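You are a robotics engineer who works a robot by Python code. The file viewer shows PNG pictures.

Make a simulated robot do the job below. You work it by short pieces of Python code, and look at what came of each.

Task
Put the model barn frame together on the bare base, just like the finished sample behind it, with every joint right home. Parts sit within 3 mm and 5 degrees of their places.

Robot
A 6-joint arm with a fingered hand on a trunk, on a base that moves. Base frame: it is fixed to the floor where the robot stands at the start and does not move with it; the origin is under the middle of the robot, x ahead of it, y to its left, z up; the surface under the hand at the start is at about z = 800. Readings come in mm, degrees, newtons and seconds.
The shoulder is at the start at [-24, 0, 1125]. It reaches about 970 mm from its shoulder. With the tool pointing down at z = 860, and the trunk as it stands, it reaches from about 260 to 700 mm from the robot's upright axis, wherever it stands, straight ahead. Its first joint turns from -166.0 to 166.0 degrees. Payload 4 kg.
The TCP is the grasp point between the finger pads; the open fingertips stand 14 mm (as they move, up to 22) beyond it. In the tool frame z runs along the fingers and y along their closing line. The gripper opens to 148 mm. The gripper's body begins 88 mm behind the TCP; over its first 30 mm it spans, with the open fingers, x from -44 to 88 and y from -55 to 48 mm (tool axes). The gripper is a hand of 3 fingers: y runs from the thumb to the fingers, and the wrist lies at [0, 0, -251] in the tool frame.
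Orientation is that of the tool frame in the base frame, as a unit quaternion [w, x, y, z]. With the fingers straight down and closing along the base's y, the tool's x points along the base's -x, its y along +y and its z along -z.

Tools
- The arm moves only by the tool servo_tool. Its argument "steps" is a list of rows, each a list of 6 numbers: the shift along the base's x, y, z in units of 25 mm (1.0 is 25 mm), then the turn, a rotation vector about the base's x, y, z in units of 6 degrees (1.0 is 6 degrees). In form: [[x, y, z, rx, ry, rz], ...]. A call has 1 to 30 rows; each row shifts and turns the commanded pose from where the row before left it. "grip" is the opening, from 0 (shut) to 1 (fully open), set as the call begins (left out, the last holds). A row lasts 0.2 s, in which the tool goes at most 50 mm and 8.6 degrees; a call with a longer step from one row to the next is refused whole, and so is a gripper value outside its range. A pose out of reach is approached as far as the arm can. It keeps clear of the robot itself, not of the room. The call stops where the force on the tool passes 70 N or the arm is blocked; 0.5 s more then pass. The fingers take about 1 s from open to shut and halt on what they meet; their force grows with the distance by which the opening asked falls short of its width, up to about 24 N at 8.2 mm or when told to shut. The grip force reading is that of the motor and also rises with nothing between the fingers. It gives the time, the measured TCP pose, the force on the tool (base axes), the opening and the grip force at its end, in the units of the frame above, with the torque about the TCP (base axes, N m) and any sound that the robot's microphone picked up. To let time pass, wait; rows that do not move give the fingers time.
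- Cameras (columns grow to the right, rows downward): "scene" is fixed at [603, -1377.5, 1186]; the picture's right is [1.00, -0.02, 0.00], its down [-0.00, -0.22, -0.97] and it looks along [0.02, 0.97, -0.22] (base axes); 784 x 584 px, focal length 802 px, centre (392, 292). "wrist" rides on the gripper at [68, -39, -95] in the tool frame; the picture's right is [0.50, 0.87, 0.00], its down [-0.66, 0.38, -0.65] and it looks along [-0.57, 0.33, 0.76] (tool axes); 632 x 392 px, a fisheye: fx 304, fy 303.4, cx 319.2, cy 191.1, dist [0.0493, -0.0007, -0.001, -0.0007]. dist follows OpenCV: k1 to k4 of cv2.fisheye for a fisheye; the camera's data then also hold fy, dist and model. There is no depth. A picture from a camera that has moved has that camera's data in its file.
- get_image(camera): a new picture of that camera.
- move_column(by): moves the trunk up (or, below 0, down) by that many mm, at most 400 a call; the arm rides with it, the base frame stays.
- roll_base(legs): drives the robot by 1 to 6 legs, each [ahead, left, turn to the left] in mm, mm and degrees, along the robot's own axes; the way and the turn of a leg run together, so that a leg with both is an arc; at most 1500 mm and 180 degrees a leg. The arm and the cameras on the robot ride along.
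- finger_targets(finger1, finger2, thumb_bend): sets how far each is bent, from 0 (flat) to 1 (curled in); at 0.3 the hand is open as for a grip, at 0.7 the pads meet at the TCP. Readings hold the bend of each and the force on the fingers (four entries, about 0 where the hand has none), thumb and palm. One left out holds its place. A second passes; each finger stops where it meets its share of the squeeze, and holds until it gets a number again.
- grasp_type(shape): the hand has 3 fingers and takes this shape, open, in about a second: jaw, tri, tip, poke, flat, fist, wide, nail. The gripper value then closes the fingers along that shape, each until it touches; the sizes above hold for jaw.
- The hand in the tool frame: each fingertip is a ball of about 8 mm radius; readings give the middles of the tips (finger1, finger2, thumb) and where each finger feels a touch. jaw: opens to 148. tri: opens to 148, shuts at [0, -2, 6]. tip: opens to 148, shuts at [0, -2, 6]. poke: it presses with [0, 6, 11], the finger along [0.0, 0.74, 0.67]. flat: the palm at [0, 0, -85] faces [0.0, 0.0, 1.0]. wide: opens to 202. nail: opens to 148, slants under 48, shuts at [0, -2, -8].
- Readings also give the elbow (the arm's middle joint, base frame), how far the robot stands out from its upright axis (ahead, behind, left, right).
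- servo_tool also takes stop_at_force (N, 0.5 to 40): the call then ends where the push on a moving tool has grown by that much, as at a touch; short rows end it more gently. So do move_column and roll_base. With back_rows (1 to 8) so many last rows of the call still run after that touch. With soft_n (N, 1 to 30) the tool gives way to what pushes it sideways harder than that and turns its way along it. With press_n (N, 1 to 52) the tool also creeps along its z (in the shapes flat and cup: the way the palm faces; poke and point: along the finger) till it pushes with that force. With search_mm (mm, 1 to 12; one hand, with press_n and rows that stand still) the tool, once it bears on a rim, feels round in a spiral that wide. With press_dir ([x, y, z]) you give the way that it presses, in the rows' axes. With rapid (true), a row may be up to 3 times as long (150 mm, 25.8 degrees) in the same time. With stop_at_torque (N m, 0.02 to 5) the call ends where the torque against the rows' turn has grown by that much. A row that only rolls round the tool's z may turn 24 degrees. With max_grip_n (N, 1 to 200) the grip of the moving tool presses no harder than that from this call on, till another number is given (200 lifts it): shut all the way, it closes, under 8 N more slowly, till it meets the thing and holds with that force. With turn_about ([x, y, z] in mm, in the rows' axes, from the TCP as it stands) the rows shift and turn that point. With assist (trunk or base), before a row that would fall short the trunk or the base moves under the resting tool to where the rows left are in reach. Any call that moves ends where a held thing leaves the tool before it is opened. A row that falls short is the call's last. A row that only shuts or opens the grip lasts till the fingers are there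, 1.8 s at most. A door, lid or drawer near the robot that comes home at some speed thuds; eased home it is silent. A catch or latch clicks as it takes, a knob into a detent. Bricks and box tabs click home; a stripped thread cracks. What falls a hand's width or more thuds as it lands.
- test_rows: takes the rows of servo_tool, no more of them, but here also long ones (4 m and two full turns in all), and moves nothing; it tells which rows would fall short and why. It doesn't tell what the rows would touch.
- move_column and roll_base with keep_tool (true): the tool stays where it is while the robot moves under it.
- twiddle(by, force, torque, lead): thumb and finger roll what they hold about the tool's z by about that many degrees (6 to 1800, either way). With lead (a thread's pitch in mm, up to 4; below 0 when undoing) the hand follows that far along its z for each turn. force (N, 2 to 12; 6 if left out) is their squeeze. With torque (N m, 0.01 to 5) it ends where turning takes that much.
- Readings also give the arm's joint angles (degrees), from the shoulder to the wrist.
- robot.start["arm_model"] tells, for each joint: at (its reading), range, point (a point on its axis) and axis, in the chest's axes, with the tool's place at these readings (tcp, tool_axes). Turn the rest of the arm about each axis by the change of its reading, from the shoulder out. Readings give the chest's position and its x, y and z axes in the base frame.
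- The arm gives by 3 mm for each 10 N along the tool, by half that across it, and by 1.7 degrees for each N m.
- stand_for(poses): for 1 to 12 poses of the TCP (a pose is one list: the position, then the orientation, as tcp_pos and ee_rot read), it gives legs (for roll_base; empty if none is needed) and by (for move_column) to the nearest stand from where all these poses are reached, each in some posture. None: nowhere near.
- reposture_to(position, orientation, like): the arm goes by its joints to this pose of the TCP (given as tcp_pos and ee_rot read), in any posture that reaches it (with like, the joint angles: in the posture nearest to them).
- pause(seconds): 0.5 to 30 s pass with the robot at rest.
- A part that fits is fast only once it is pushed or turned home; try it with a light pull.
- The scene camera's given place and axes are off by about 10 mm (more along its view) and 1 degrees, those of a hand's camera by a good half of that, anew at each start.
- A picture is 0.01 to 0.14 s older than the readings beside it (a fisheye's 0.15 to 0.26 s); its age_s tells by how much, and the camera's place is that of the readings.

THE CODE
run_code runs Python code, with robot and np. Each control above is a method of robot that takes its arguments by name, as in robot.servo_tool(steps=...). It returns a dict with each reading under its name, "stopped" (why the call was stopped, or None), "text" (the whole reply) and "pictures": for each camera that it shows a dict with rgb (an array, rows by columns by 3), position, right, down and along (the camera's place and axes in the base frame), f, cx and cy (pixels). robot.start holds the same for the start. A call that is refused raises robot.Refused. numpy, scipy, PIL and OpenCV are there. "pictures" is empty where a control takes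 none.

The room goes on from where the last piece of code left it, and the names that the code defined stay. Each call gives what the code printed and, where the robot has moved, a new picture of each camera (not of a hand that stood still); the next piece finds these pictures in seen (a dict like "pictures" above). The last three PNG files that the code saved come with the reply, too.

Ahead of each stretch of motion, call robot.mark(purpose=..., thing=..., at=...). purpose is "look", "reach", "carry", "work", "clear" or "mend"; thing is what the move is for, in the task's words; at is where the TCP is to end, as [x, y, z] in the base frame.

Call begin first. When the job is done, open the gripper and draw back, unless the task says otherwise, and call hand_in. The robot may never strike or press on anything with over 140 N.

Request:
begin()

```text
The code runs in /workdir/runs/start0.
time_s: 0.0
tcp_pos: [435.4, -145.8, 1039.2]
ee_rot: [0.0, 0.0, 1.0, 0.0]
force: [0.0, -0.5, -0.5]
wrist_torque: [-0.02, 0.02, -0.03]
grip_width: 147.7
finger_force: 0.1
shape: jaw
bend: [0.3, 0.3, 0.3]
finger forces: [0.1, 0.0, 0.0, 0.0, 0.0, 0.0]
fingertips: [[70.7, 40.7, 6.5], [-70.7, 40.7, 5.9], [0.2, -82.1, 6.3]]
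joint angles: [18.5, 15.1, 0.0, 102.9, 2.9, 54.9, -110.0]
elbow: [150.6, -40.7, 1456.9]
trunk travel left (down, up): [-275.0, 42.0]
robot x, y, heading: [1.2, 0.9, 0.1]
stands out: [518.0, 278.0, 350.0, 260.0]
chest position: [-55.0, 0.7, 1130.0]
chest axes: [[0.9912, 0.0, -0.1322], [0.0, 1.0, 0.0], [0.1322, 0.0, 0.9912]]
at 0 s; pictures: scene, wrist
```

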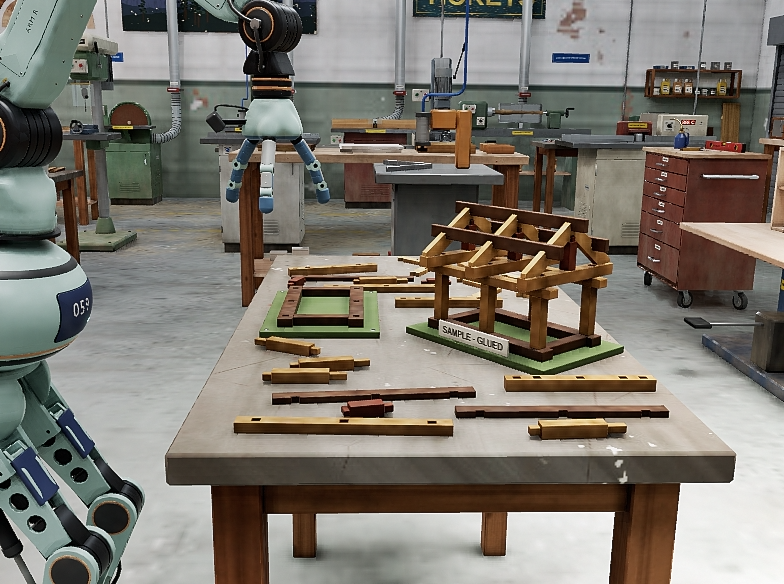

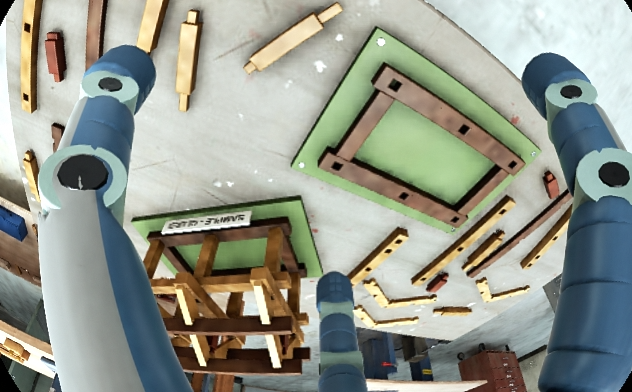

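```python
import numpy as np, cv2, json
from PIL import Image
print(robot.start.keys())
for k,v in robot.start.items():
    if k not in('pictures','text'): print(k, v)
for c,p in robot.start['pictures'].items():
    print(c,{k:v for k,v in p.items() if k!='rgb'})
S0=robot.start['pictures']['scene']; W0=robot.start['pictures']['wrist']
def crop(p,x0,y0,x1,y1,s,name):
    im=p['rgb'] if isinstance(p,dict) else p
    c=np.ascontiguousarray(im[y0:y1,x0:x1])
    c=cv2.resize(c,None,fx=s,fy=s,interpolation=cv2.INTER_CUBIC)
    Image.fromarray(c).save(name)
crop(S0,390,185,640,385,5,'a.png')
crop(S0,220,240,480,450,5,'b.png')
crop(W0,0,0,632,392,2.5,'c.png')
```

```text
dict_keys(['stopped', 'text', 'time_s', 'tcp_pos', 'ee_rot', 'force', 'wrist_torque', 'grip_width', 'finger_force', 'shape', 'bend', 'finger forces', 'fingertips', 'joint angles', 'elbow', 'trunk travel left (down, up)', 'robot x, y, heading', 'stands out', 'chest position', 'chest axes', 'pictures', 'arm_model'])
stopped None
time_s 0.0
tcp_pos [435.4, -145.8, 1039.2]
ee_rot [0.0, 0.0, 1.0, 0.0]
force [0.0, -0.5, -0.5]
wrist_torque [-0.02, 0.02, -0.03]
grip_width 147.7
finger_force 0.1
shape jaw
bend [0.3, 0.3, 0.3]
finger forces [0.1, 0.0, 0.0, 0.0, 0.0, 0.0]
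fingertips [[70.7, 40.7, 6.5], [-70.7, 40.7, 5.9], [0.2, -82.1, 6.3]]
joint angles [18.5, 15.1, 0.0, 102.9, 2.9, 54.9, -110.0]
elbow [150.6, -40.7, 1456.9]
trunk travel left (down, up) [-275.0, 42.0]
robot x, y, heading [1.2, 0.9, 0.1]
stands out [518.0, 278.0, 350.0, 260.0]
chest position [-55.0, 0.7, 1130.0]
chest axes [[0.9912, 0.0, -0.1322], [0.0, 1.0, 0.0], [0.1322, 0.0, 0.9912]]
arm_model {'at': [18.46, 15.06, 0.0, 102.87, 2.94, 54.89, -110.0], 'range': [[-164.0, 164.0], [-84.0, 118.0], [0.0, 0.0], [2.0, 147.0], [-164.0, 164.0], [-115.0, 115.0], [-172.0, 172.0]], 'point': [[30.0, 0.0, -167.5], [30.0, 0.0, 0.0], [57.7, -9.2, 108.5], [157.1, -42.4, 351.7], [266.7, -79.0, 333.4], [463.7, -144.8, 223.4], [472.9, -144.8, 154.0]], 'axis': [[0.0, 0.0, -1.0], [0.3166, 0.9485, 0.0], [0.0, 0.0, 0.0], [0.3166, 0.9485, 0.0], [0.8381, -0.2798, -0.4684], [0.339, 0.9397, 0.0453], [0.1323, 0.0, -0.9912]], 'slides': [False, False, False, False, False, False, False], 'tcp': [496.8, -144.8, -25.1], 'tool_axes': [[-0.9912, 0.0, -0.1323], [0.0, 1.0, 0.0], [0.1323, 0.0, -0.9912]]}
scene {'position': array([  603. , -1377.5,  1186. ]), 'right': array([ 0.9998, -0.0191,  0.    ]), 'down': array([-0.0043, -0.2238, -0.9746]), 'along': array([ 0.0186,  0.9744, -0.2239]), 'f': 802.3, 'cx': 392.0, 'cy': 292.0, 'age_s': 0.072}
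wrist {'position': array([ 367.5, -183. , 1134.2]), 'right': array([-4.996e-01,  8.663e-01, -8.000e-04]), 'down': array([0.6558, 0.3788, 0.653 ]), 'along': array([ 0.566 ,  0.3257, -0.7574]), 'f': 304.0, 'cx': 319.2, 'cy': 191.1, 'fy': 303.4, 'dist': array([ 0.0493, -0.0007, -0.001 , -0.0007]), 'model': 'fisheye', 'age_s': 0.197}
at 0 s; pictures: a.png, b.png, c.png
```

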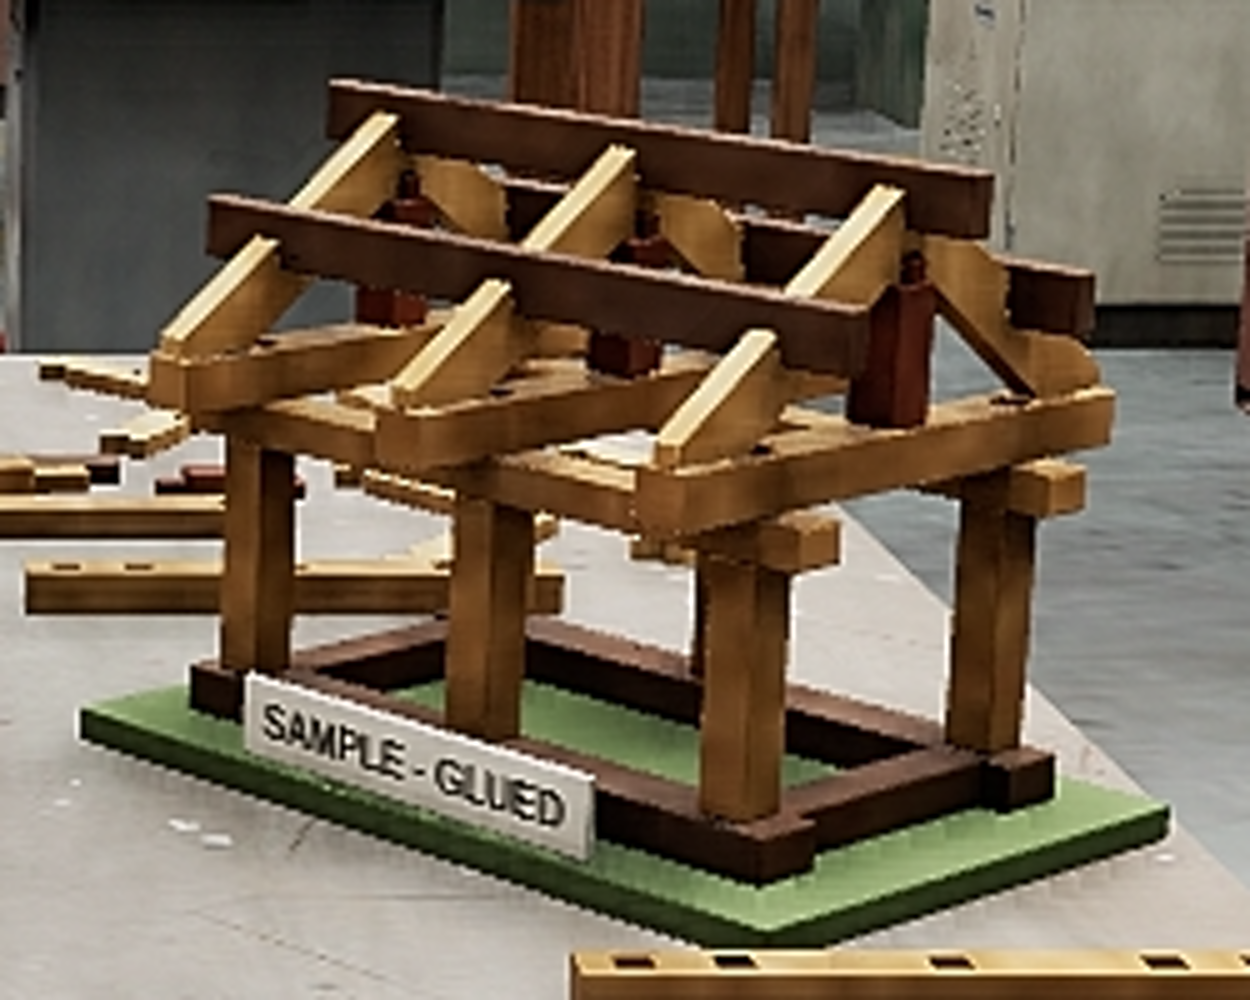

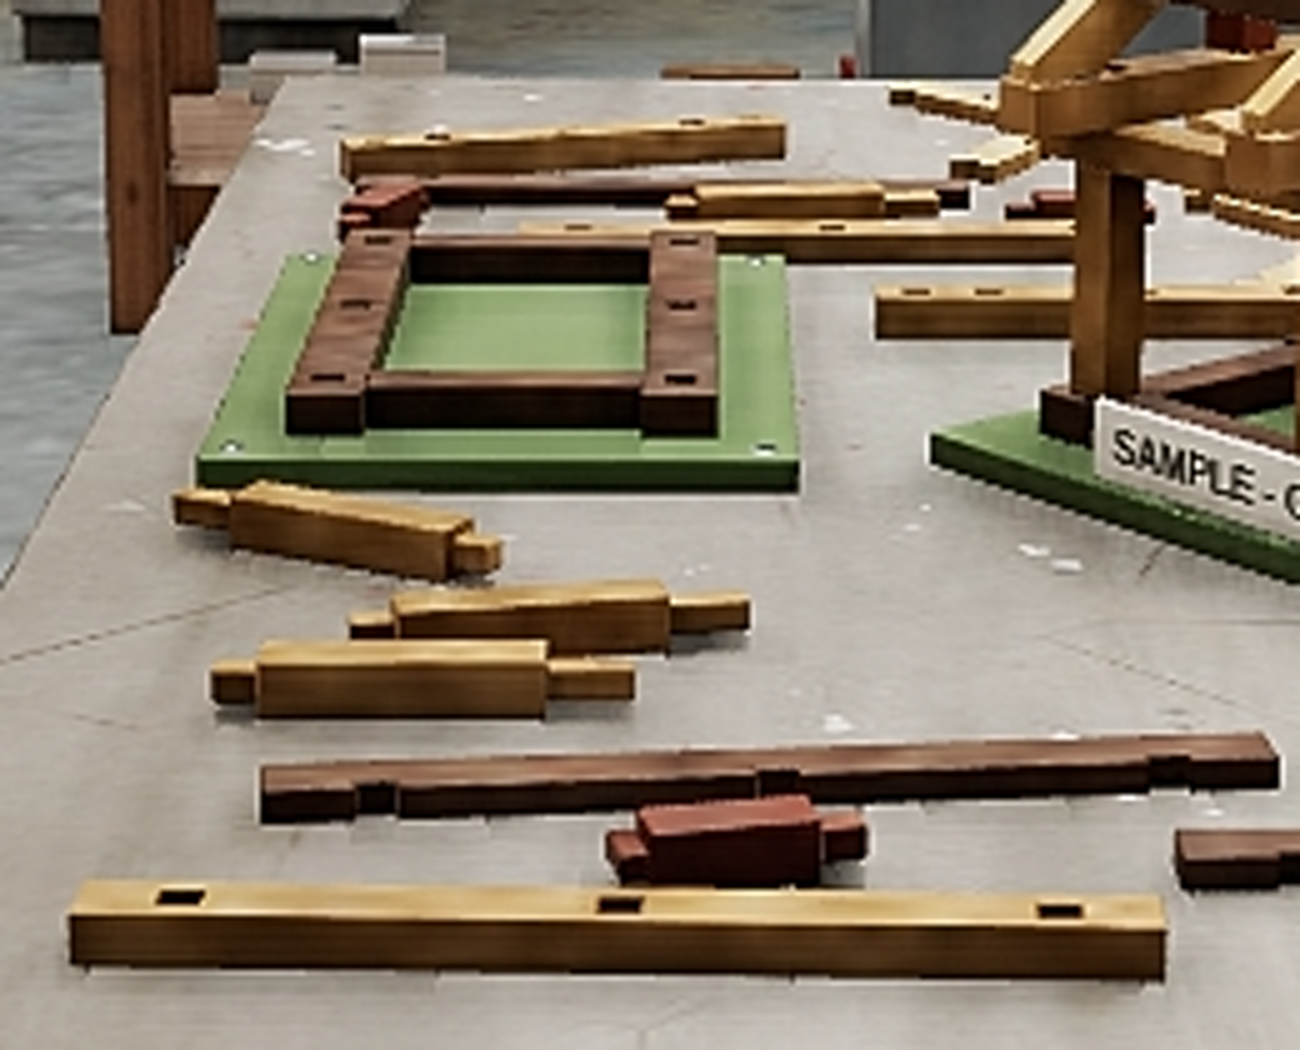

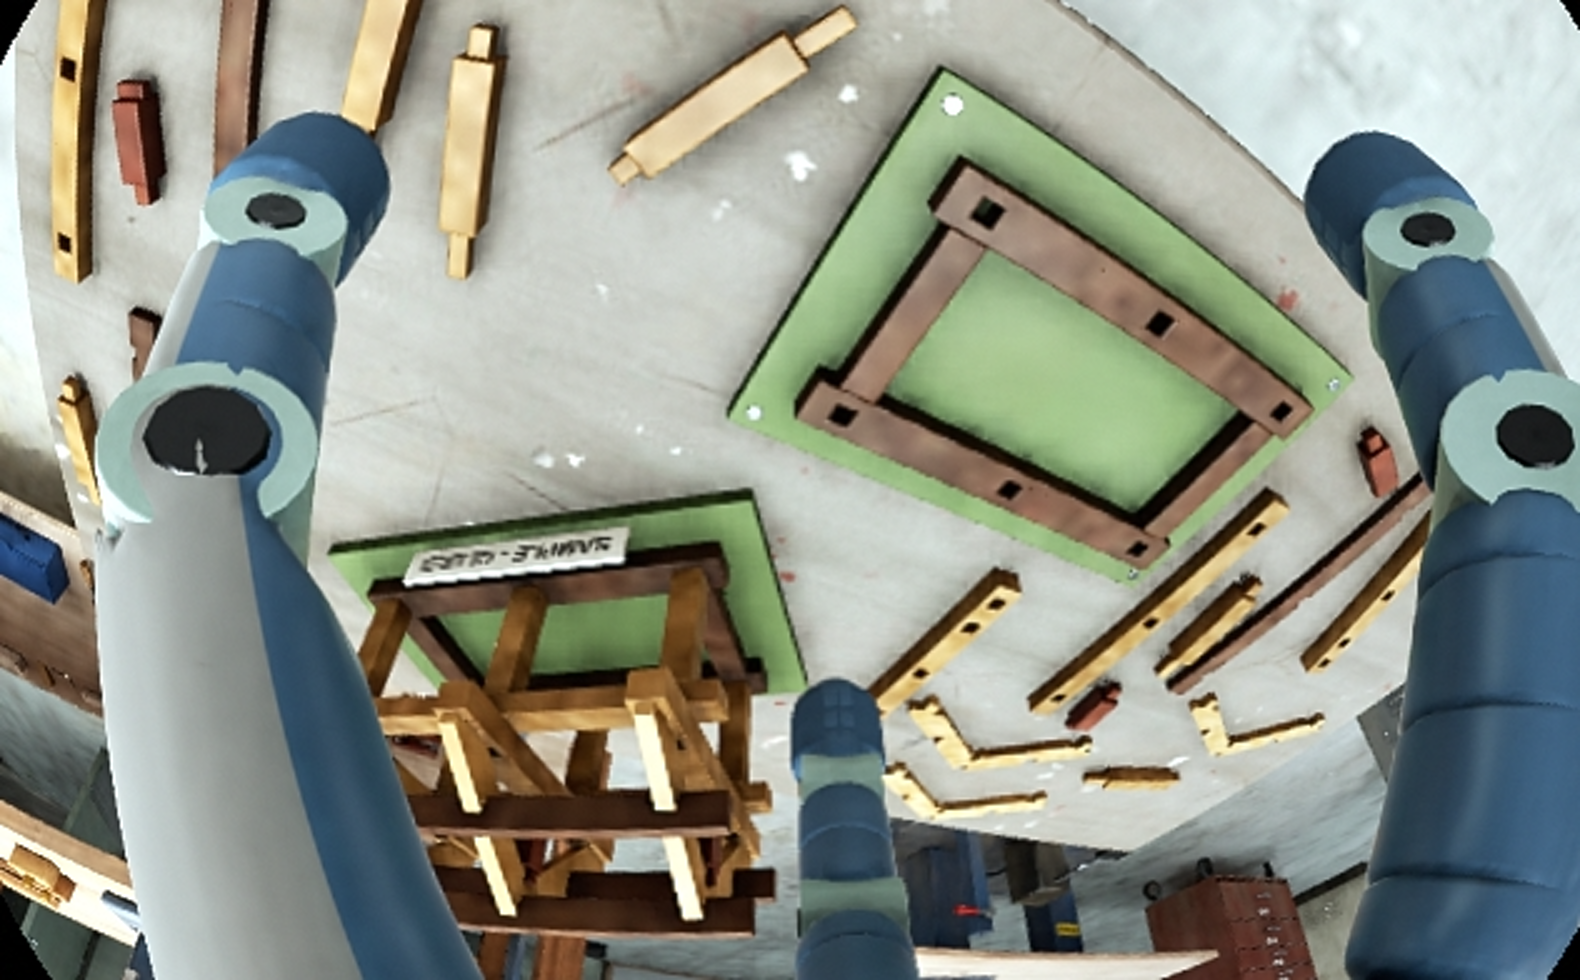

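```python
lib = r'''
import numpy as np, cv2
from PIL import Image
from scipy.spatial.transform import Rotation as Rot
def camR(p): return np.array([p['right'],p['down'],p['along']],float)
def proj(p,X):
    X=np.asarray(X,float); sh=X.shape[:-1]; X=X.reshape(-1,3)
    c=(X-np.asarray(p['position']))@camR(p).T
    if p.get('model')=='fisheye':
        r=np.hypot(c[:,0],c[:,1]); th=np.arctan2(r,c[:,2]); k=p['dist']
        td=th*(1+k[0]*th**2+k[1]*th**4+k[2]*th**6+k[3]*th**8)
        s=td/np.maximum(r,1e-9)
        uv=np.stack([p['f']*c[:,0]*s+p['cx'],p['fy']*c[:,1]*s+p['cy']],1)
        uv[th>1.5]=-1e4
    else:
        uv=np.stack([p['f']*c[:,0]/c[:,2]+p['cx'],p['f']*c[:,1]/c[:,2]+p['cy']],1)
    return uv.reshape(sh+(2,))
def ray(p,uv):
    uv=np.asarray(uv,float); sh=uv.shape[:-1]; uv=uv.reshape(-1,2)
    if p.get('model')=='fisheye':
        x=(uv[:,0]-p['cx'])/p['f']; y=(uv[:,1]-p['cy'])/p['fy']; td=np.hypot(x,y); th=td.copy(); k=p['dist']
        for _ in range(15):
            f=th*(1+k[0]*th**2+k[1]*th**4+k[2]*th**6+k[3]*th**8)-td
            df=1+3*k[0]*th**2+5*k[1]*th**4+7*k[2]*th**6+9*k[3]*th**8
            th-=f/df
        s=np.sin(th)/np.maximum(td,1e-9); d=np.stack([x*s,y*s,np.cos(th)],1)
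    else:
        d=np.stack([(uv[:,0]-p['cx'])/p['f'],(uv[:,1]-p['cy'])/p['f'],np.ones(len(uv))],1); d/=np.linalg.norm(d,axis=1)[:,None]
    return (d@camR(p)).reshape(sh+(3,))
def onz(p,uv,z):
    d=ray(p,uv); o=np.asarray(p['position'],float)
    t=(z-o[2])/d[...,2]
    return o+d*t[...,None]
def crop(p,x0,y0,x1,y1,s,name=None,grid=0):
    im=p['rgb'] if isinstance(p,dict) else p
    c=np.ascontiguousarray(im[y0:y1,x0:x1])
    c=cv2.resize(c,None,fx=s,fy=s,interpolation=cv2.INTER_CUBIC)
    if grid:
        for x in range((x0//grid+1)*grid,x1,grid):
            u=int((x-x0+.5)*s); cv2.line(c,(u,0),(u,8),(255,0,255),1); cv2.putText(c,str(x),(u-12,20),0,0.4,(255,0,255),1)
        for y in range((y0//grid+1)*grid,y1,grid):
            v=int((y-y0+.5)*s); cv2.line(c,(0,v),(8,v),(255,0,255),1); cv2.putText(c,str(y),(10,v+4),0,0.4,(255,0,255),1)
    if name: Image.fromarray(c).save(name)
    return c
def topview(p,x0,x1,y0,y1,z,s,name=None,grid=50):
    # picture: up = +x, left = +y
    xs=np.arange(x1,x0,-1/s); ys=np.arange(y1,y0,-1/s)
    X,Y=np.meshgrid(xs,ys,indexing='ij')
    uv=proj(p,np.stack([X,Y,np.full_like(X,z)],-1)).astype(np.float32)
    c=cv2.remap(p['rgb'],uv[...,0],uv[...,1],cv2.INTER_CUBIC)
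    if grid:
        for x in range(int(np.ceil(x0/grid))*grid,int(x1)+1,grid):
            v=int(round((x1-x)*s)); cv2.putText(c,str(x),(2,v+4),0,0.4,(255,0,255),1)
            for y in range(int(np.ceil(y0/grid))*grid,int(y1)+1,grid):
                u=int(round((y1-y)*s)); cv2.drawMarker(c,(u,v),(255,0,255),0,5,1)
        for y in range(int(np.ceil(y0/grid))*grid,int(y1)+1,grid):
            u=int(round((y1-y)*s)); cv2.putText(c,str(y),(u-14,12),0,0.4,(255,0,255),1)
    if name: Image.fromarray(c).save(name)
    return c
def q2R(q): return Rot.from_quat([q[1],q[2],q[3],q[0]]).as_matrix()
def R2q(R):
    q=Rot.from_matrix(R).as_quat(); return [q[3],q[0],q[1],q[2]]
'''
open('lib.py','w').write(lib); exec(lib)
np.set_printoptions(precision=2,suppress=True,linewidth=150)
topview(W0,250,1000,-620,620,808,1.3,'a.png')
topview(S0,250,1000,-620,620,808,1.3,'b.png')
crop(S0,440,350,700,450,6,'c.png',grid=20)
```

```text
at 0 s; pictures: a.png, b.png, c.png
```

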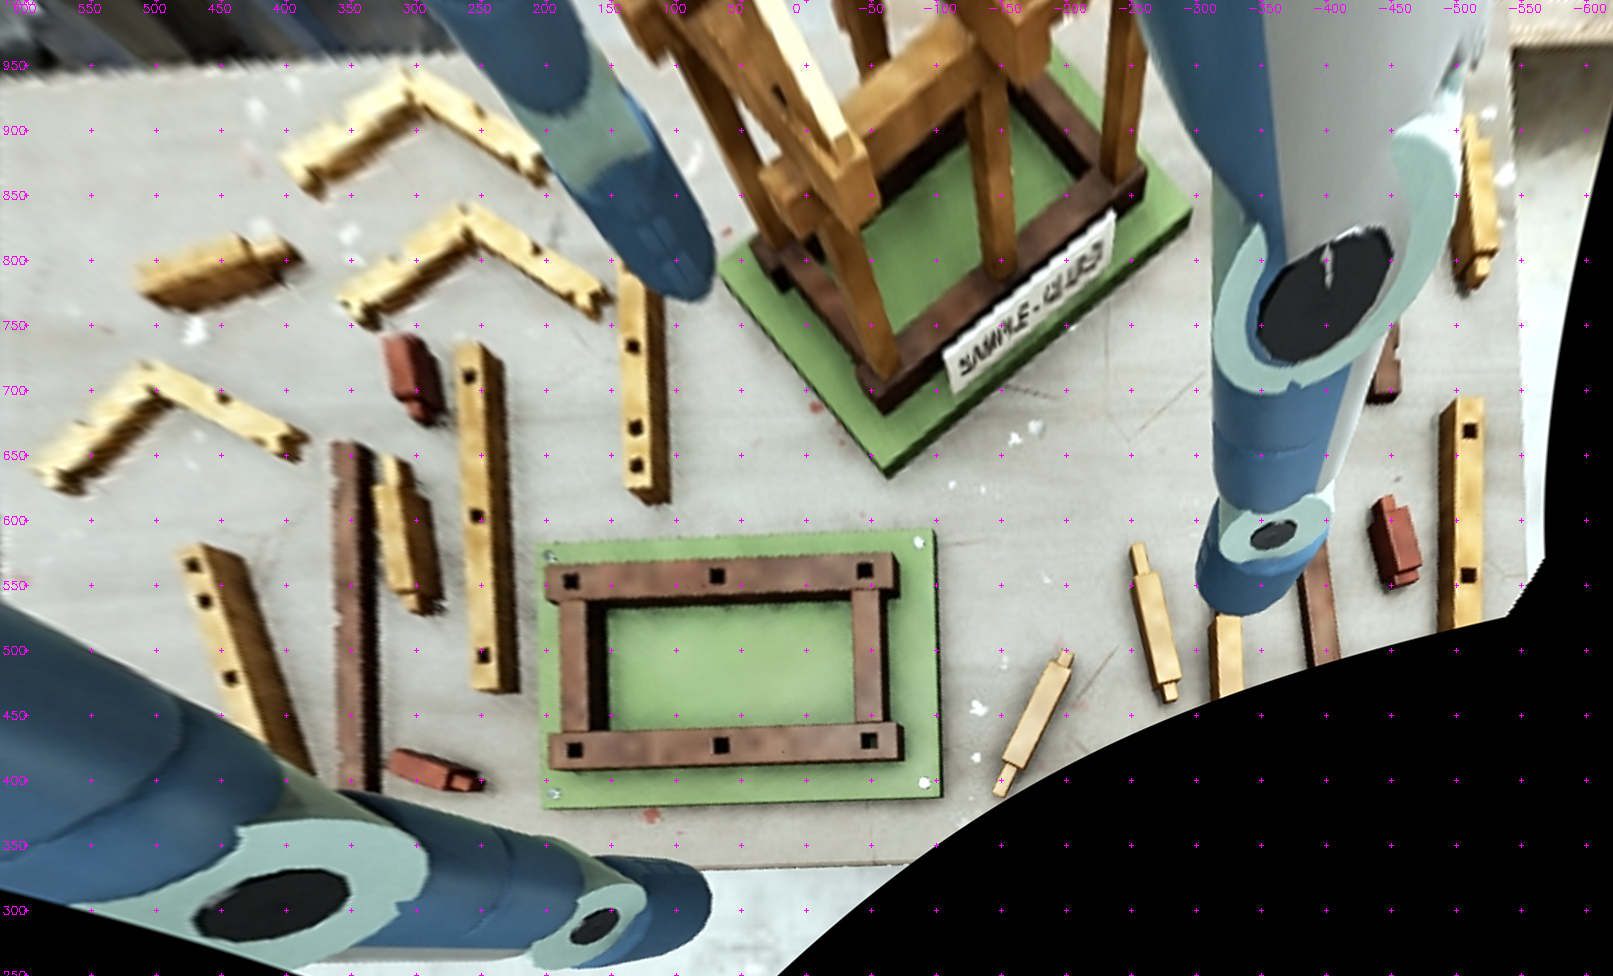

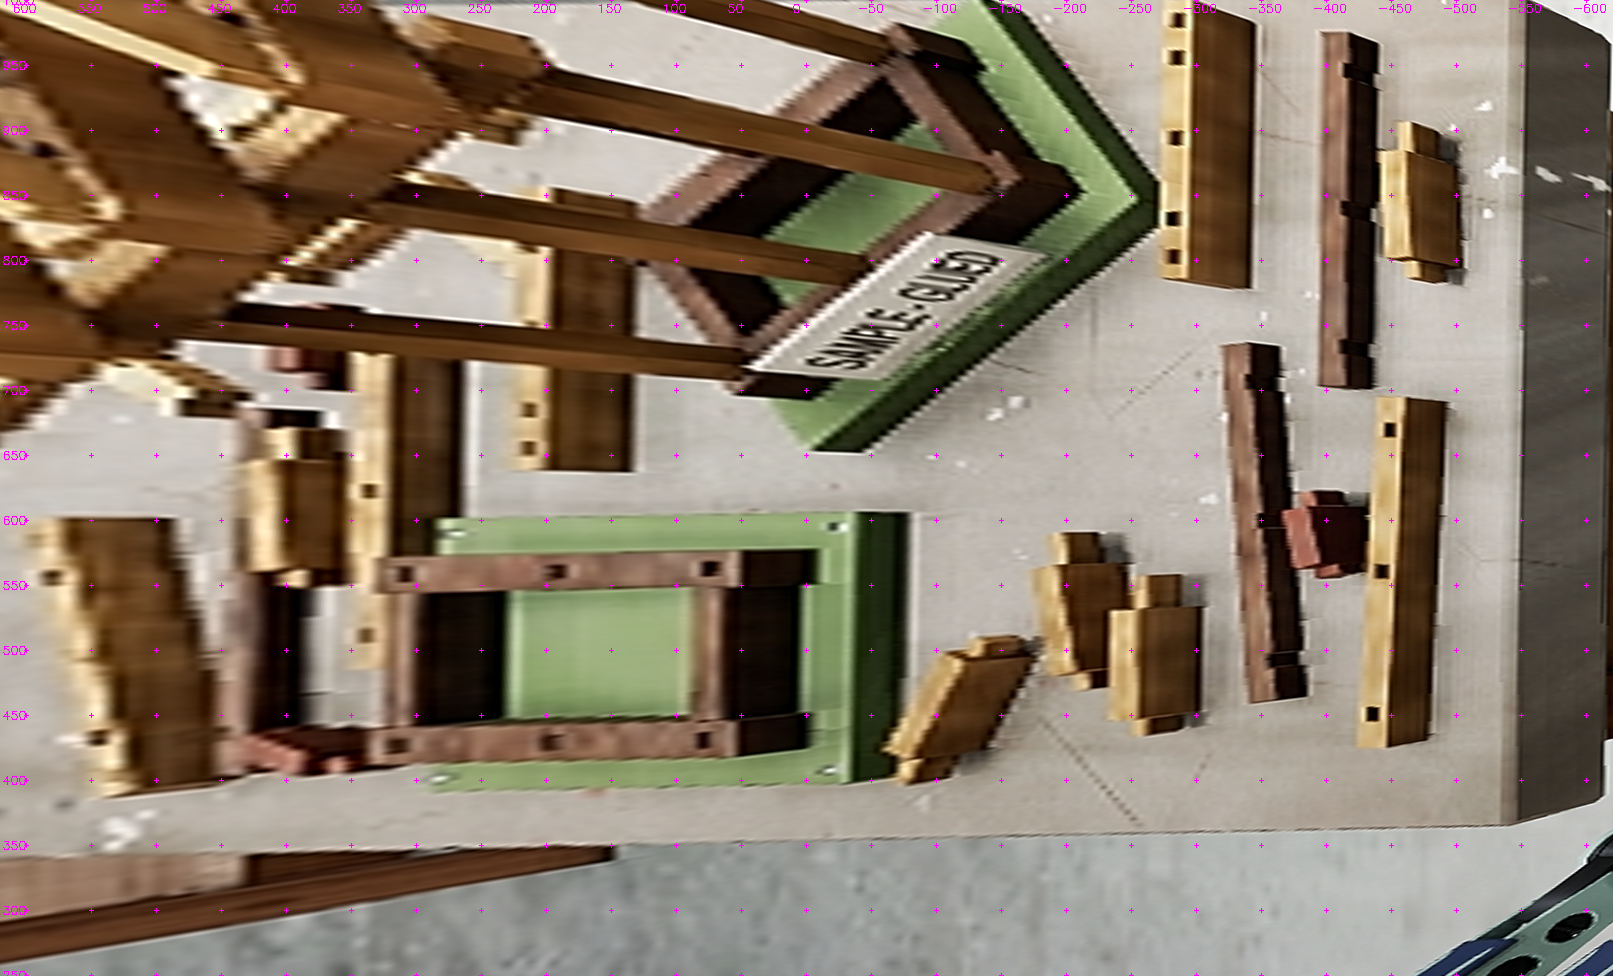

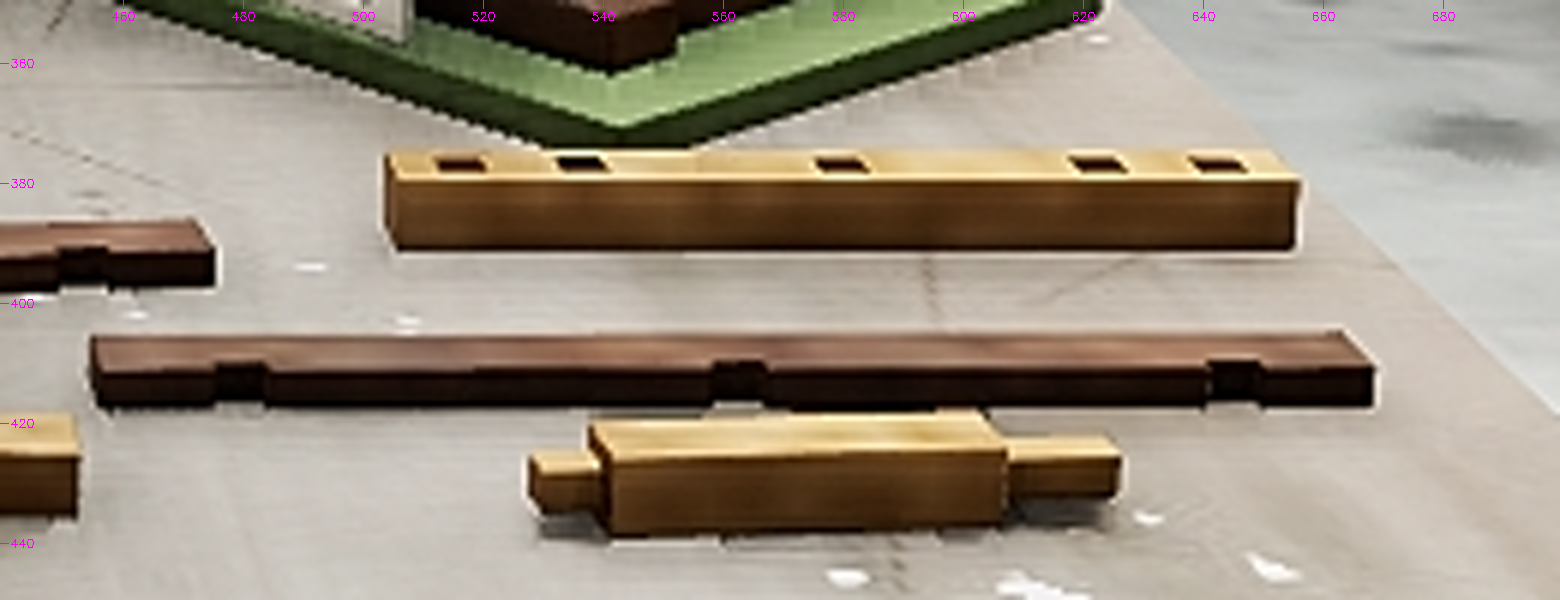

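```python
def avgimg(cam,n=8):
    ps=[robot.get_image(camera=cam) for _ in range(n)]
    ps=[p['pictures'][cam] if 'pictures' in p else p for p in ps]
    p=dict(ps[-1]); p['rgb']=np.clip(np.mean([q['rgb'].astype(float) for q in ps],0)+.5,0,255).astype(np.uint8)
    p['std']=np.std([q['rgb'].astype(float) for q in ps],0).mean()
    return p
S0=avgimg('scene',12); W0=avgimg('wrist',12)
print(S0['std'],W0['std'])
def gam(im,g=0.7): return (255*(im/255.)**g).astype(np.uint8)
crop(gam(S0['rgb']),500,195,625,320,11,'a.png',grid=10)
crop(gam(S0['rgb']),405,195,530,320,11,'b.png',grid=10)
crop(gam(W0['rgb']),130,190,330,392,7,'c.png',grid=10)
```

```text
0.7103299252195049 3.2524639989535964
at 0 s; pictures: a.png, b.png, c.png
```

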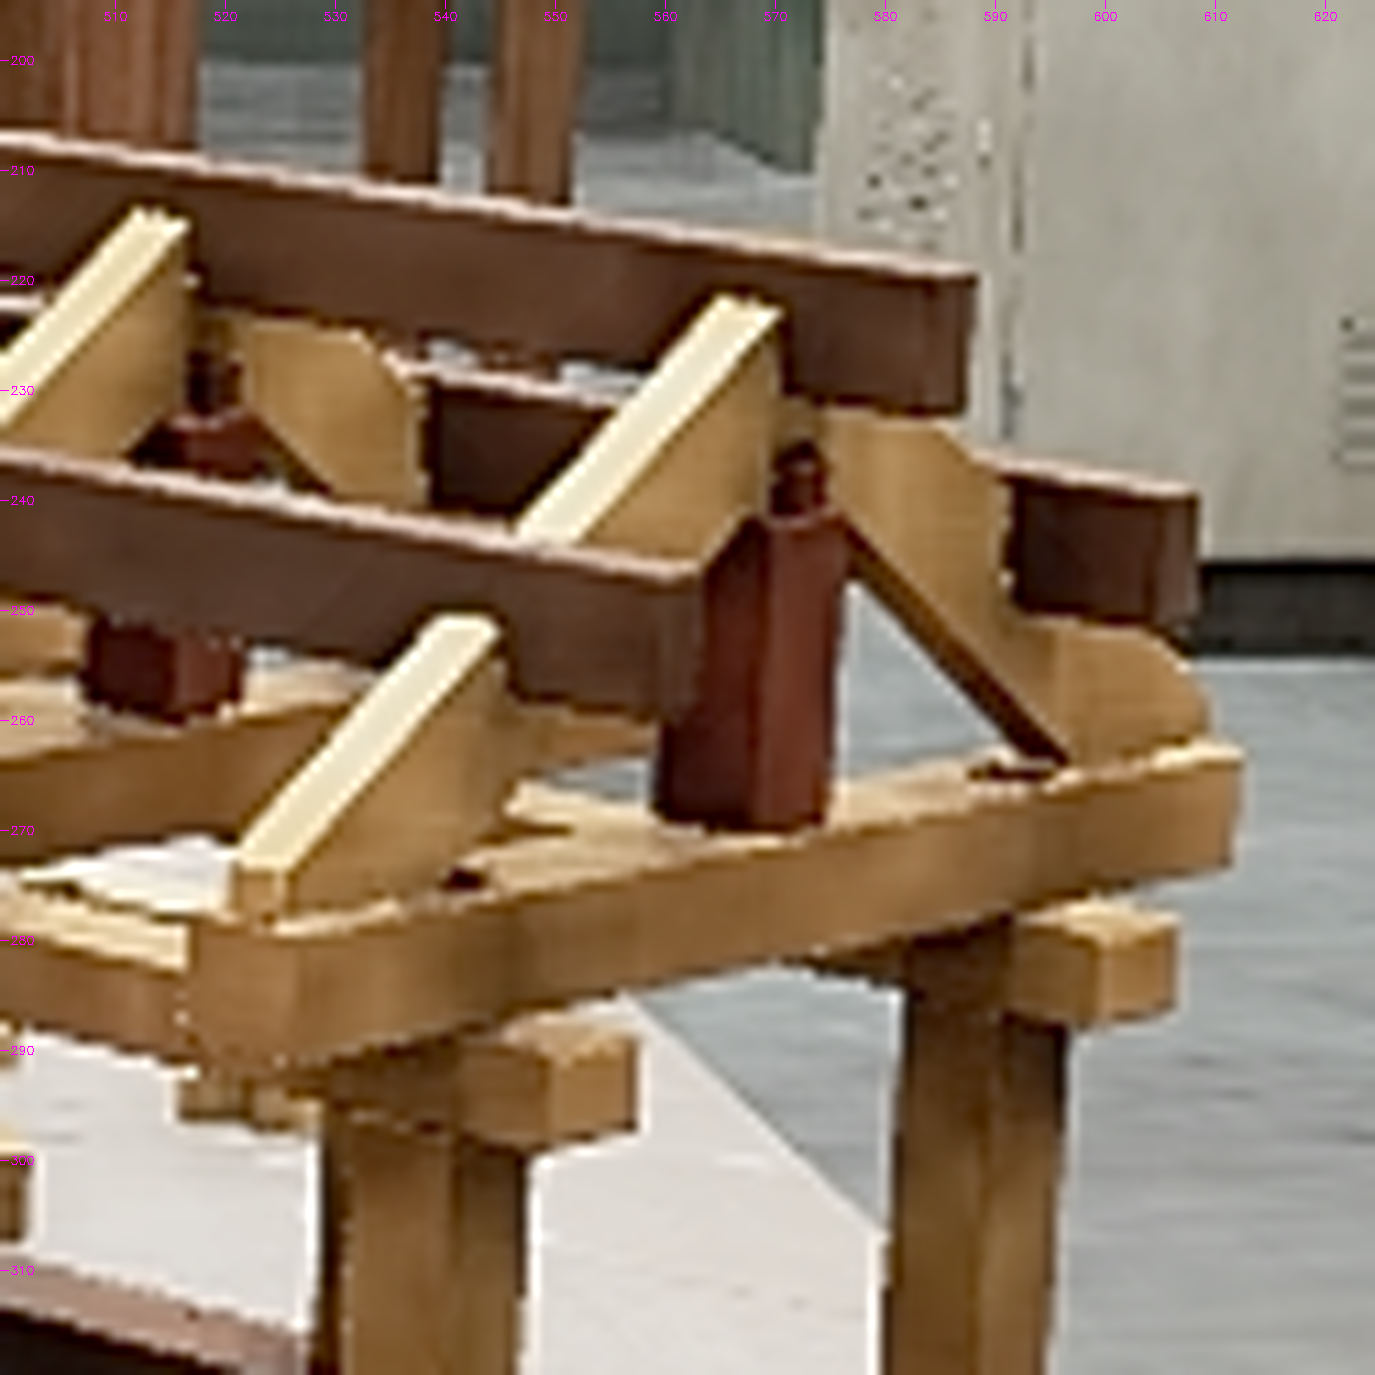

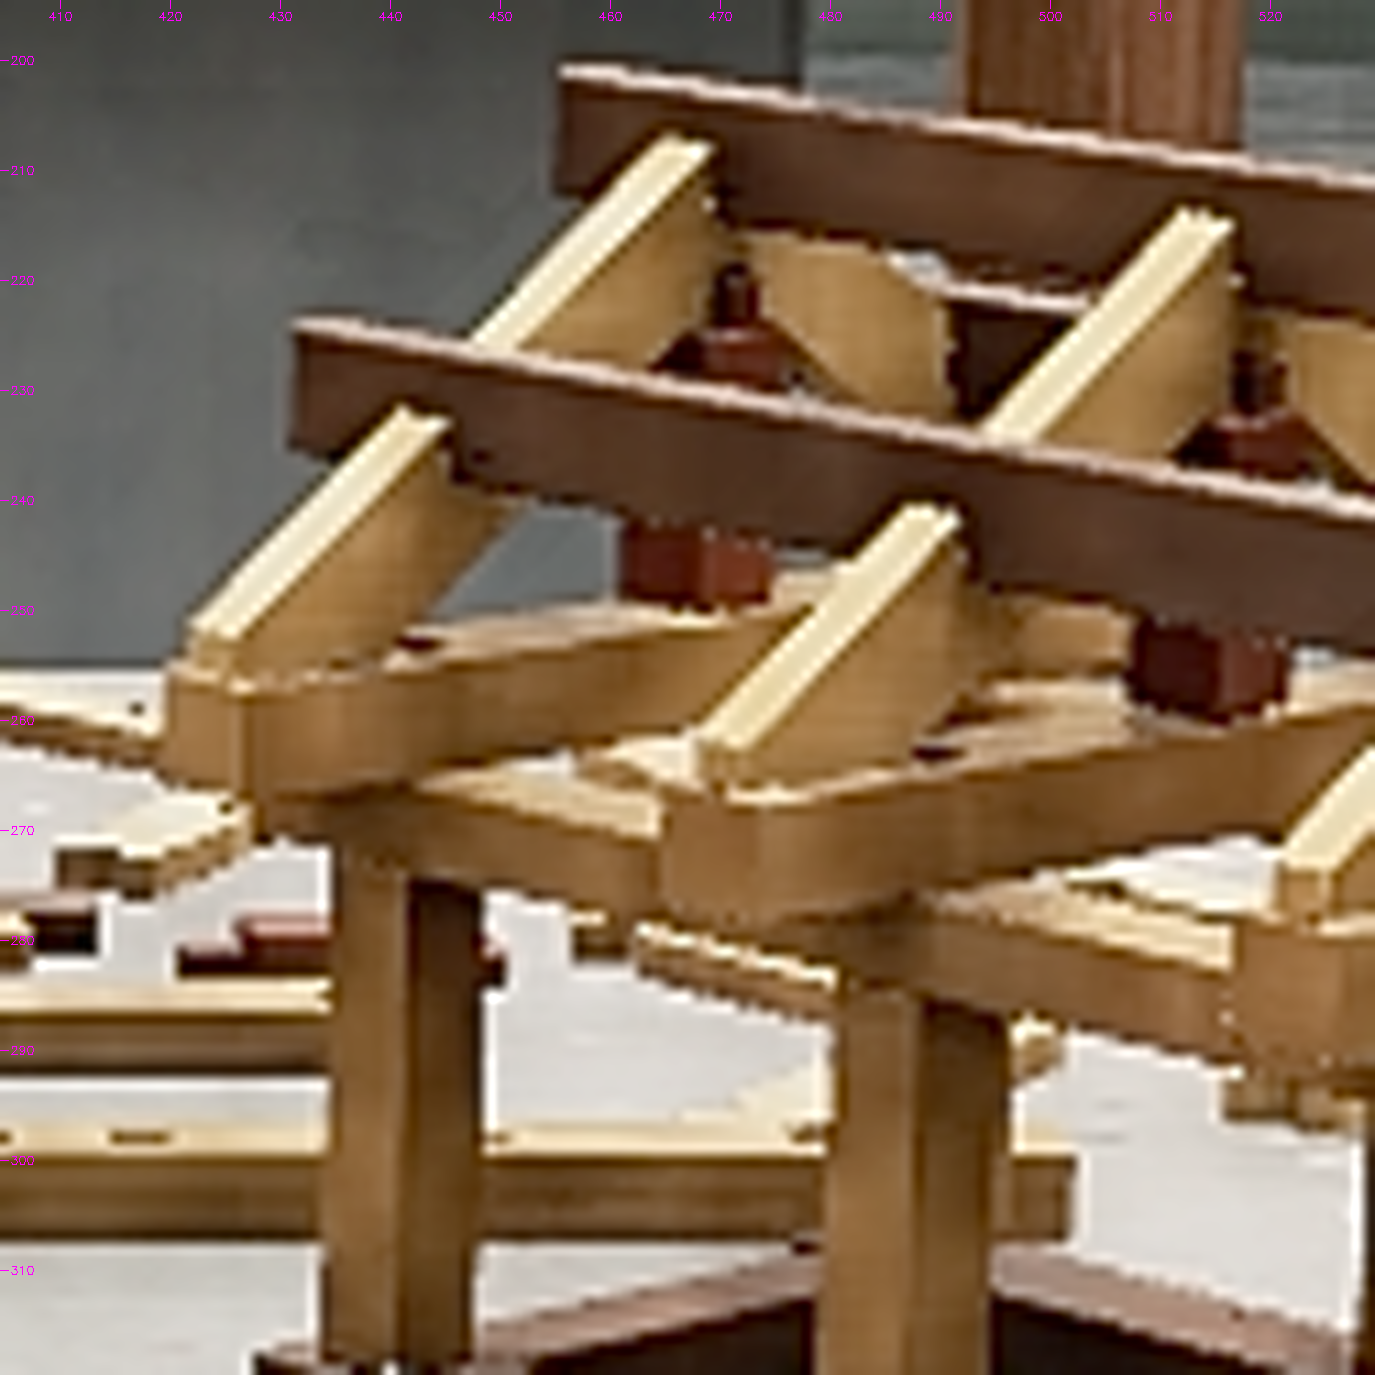

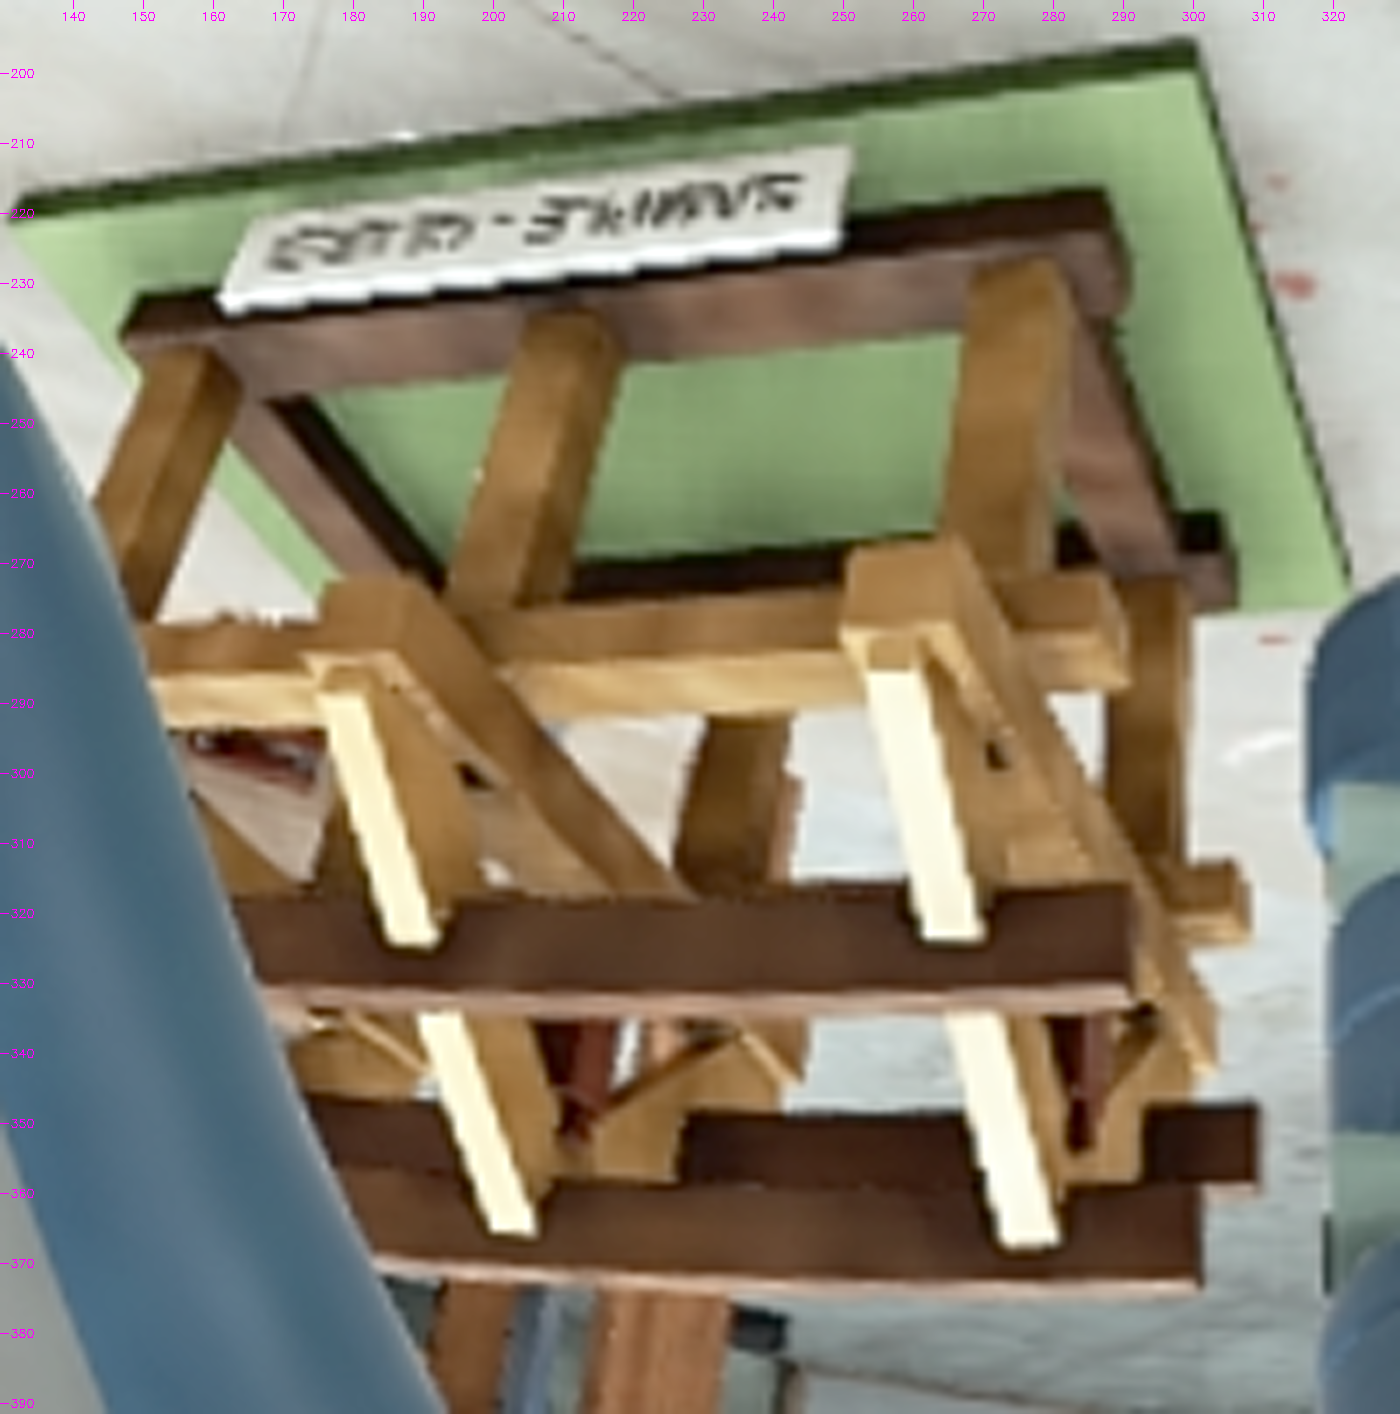

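```python
crop(gam(S0['rgb']),245,250,445,345,8,'a.png',grid=10)
crop(gam(S0['rgb']),225,330,425,445,8,'b.png',grid=10)
crop(W0['rgb'],335,160,585,345,6,'c.png',grid=10)
def Rt(x,z):
    x=np.array(x,float); z=np.array(z,float); z/=np.linalg.norm(z); x=x-z*(x@z); x/=np.linalg.norm(x); return np.stack([x,np.cross(z,x),z],1)
def sf(ps):
    r=robot.stand_for(poses=[list(map(float,p))+list(map(float,R2q(R))) for p,R in ps]); return r['text']
D=[0,0,-1];U=[0,0,1]
for nm,ps in {
 'near +x':[([410,55,885],Rt(U,[1,0,0]))],
 'far +x':[([540,55,885],Rt(U,[1,0,0]))],
 'near +y':[([420,-55,885],Rt(U,[0,1,0])),([420,165,885],Rt(U,[0,1,0]))],
 'far +y':[([550,-55,885],Rt(U,[0,1,0])),([550,165,885],Rt(U,[0,1,0]))],
 'near -y':[([420,-55,885],Rt(U,[0,-1,0])),([420,165,885],Rt(U,[0,-1,0]))],
 'far -y':[([550,-55,885],Rt(U,[0,-1,0])),([550,165,885],Rt(U,[0,-1,0]))],
 'P2':[([520,-268,820],Rt([1,0,0],D))],
 'P4':[([845,-510,820],Rt([1,0,0],D))],
 'P6':[([790,450,820],Rt([0,1,0],D))],
 'R3':[([900,300,820],Rt([0,1,0],D))],
 'plateA':[([560,-505,820],Rt([1,0,0],D))],
 'ridge':[([475,55,1030],Rt([0,1,0],[1,0,0]))],
}.items(): print(nm,sf(ps))
```

```text
near +x legs: [[-75.0, 0.0, 0.0]]
by: 0.0
far +x legs: []
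by: 0.0
near +y legs: []
by: -100.0
far +y legs: [[150.0, 0.0, 0.0]]
by: 0.0
near -y legs: [[75.0, 75.0, 0.0]]
by: 0.0
far -y legs: [[150.0, 150.0, 0.0]]
by: 0.0
P2 legs: [[75.0, 0.0, 0.0]]
by: 0.0
P4 legs: [[375.0, -150.0, 0.0]]
by: -200.0
P6 legs: [[300.0, 225.0, 0.0]]
by: -200.0
R3 legs: [[375.0, 0.0, 0.0]]
by: -200.0
plateA legs: [[150.0, -150.0, 0.0]]
by: 0.0
ridge legs: [[0.0, -75.0, 0.0]]
by: 0.0
at 0 s; pictures: scene, wrist, a.png, b.png, c.png
```

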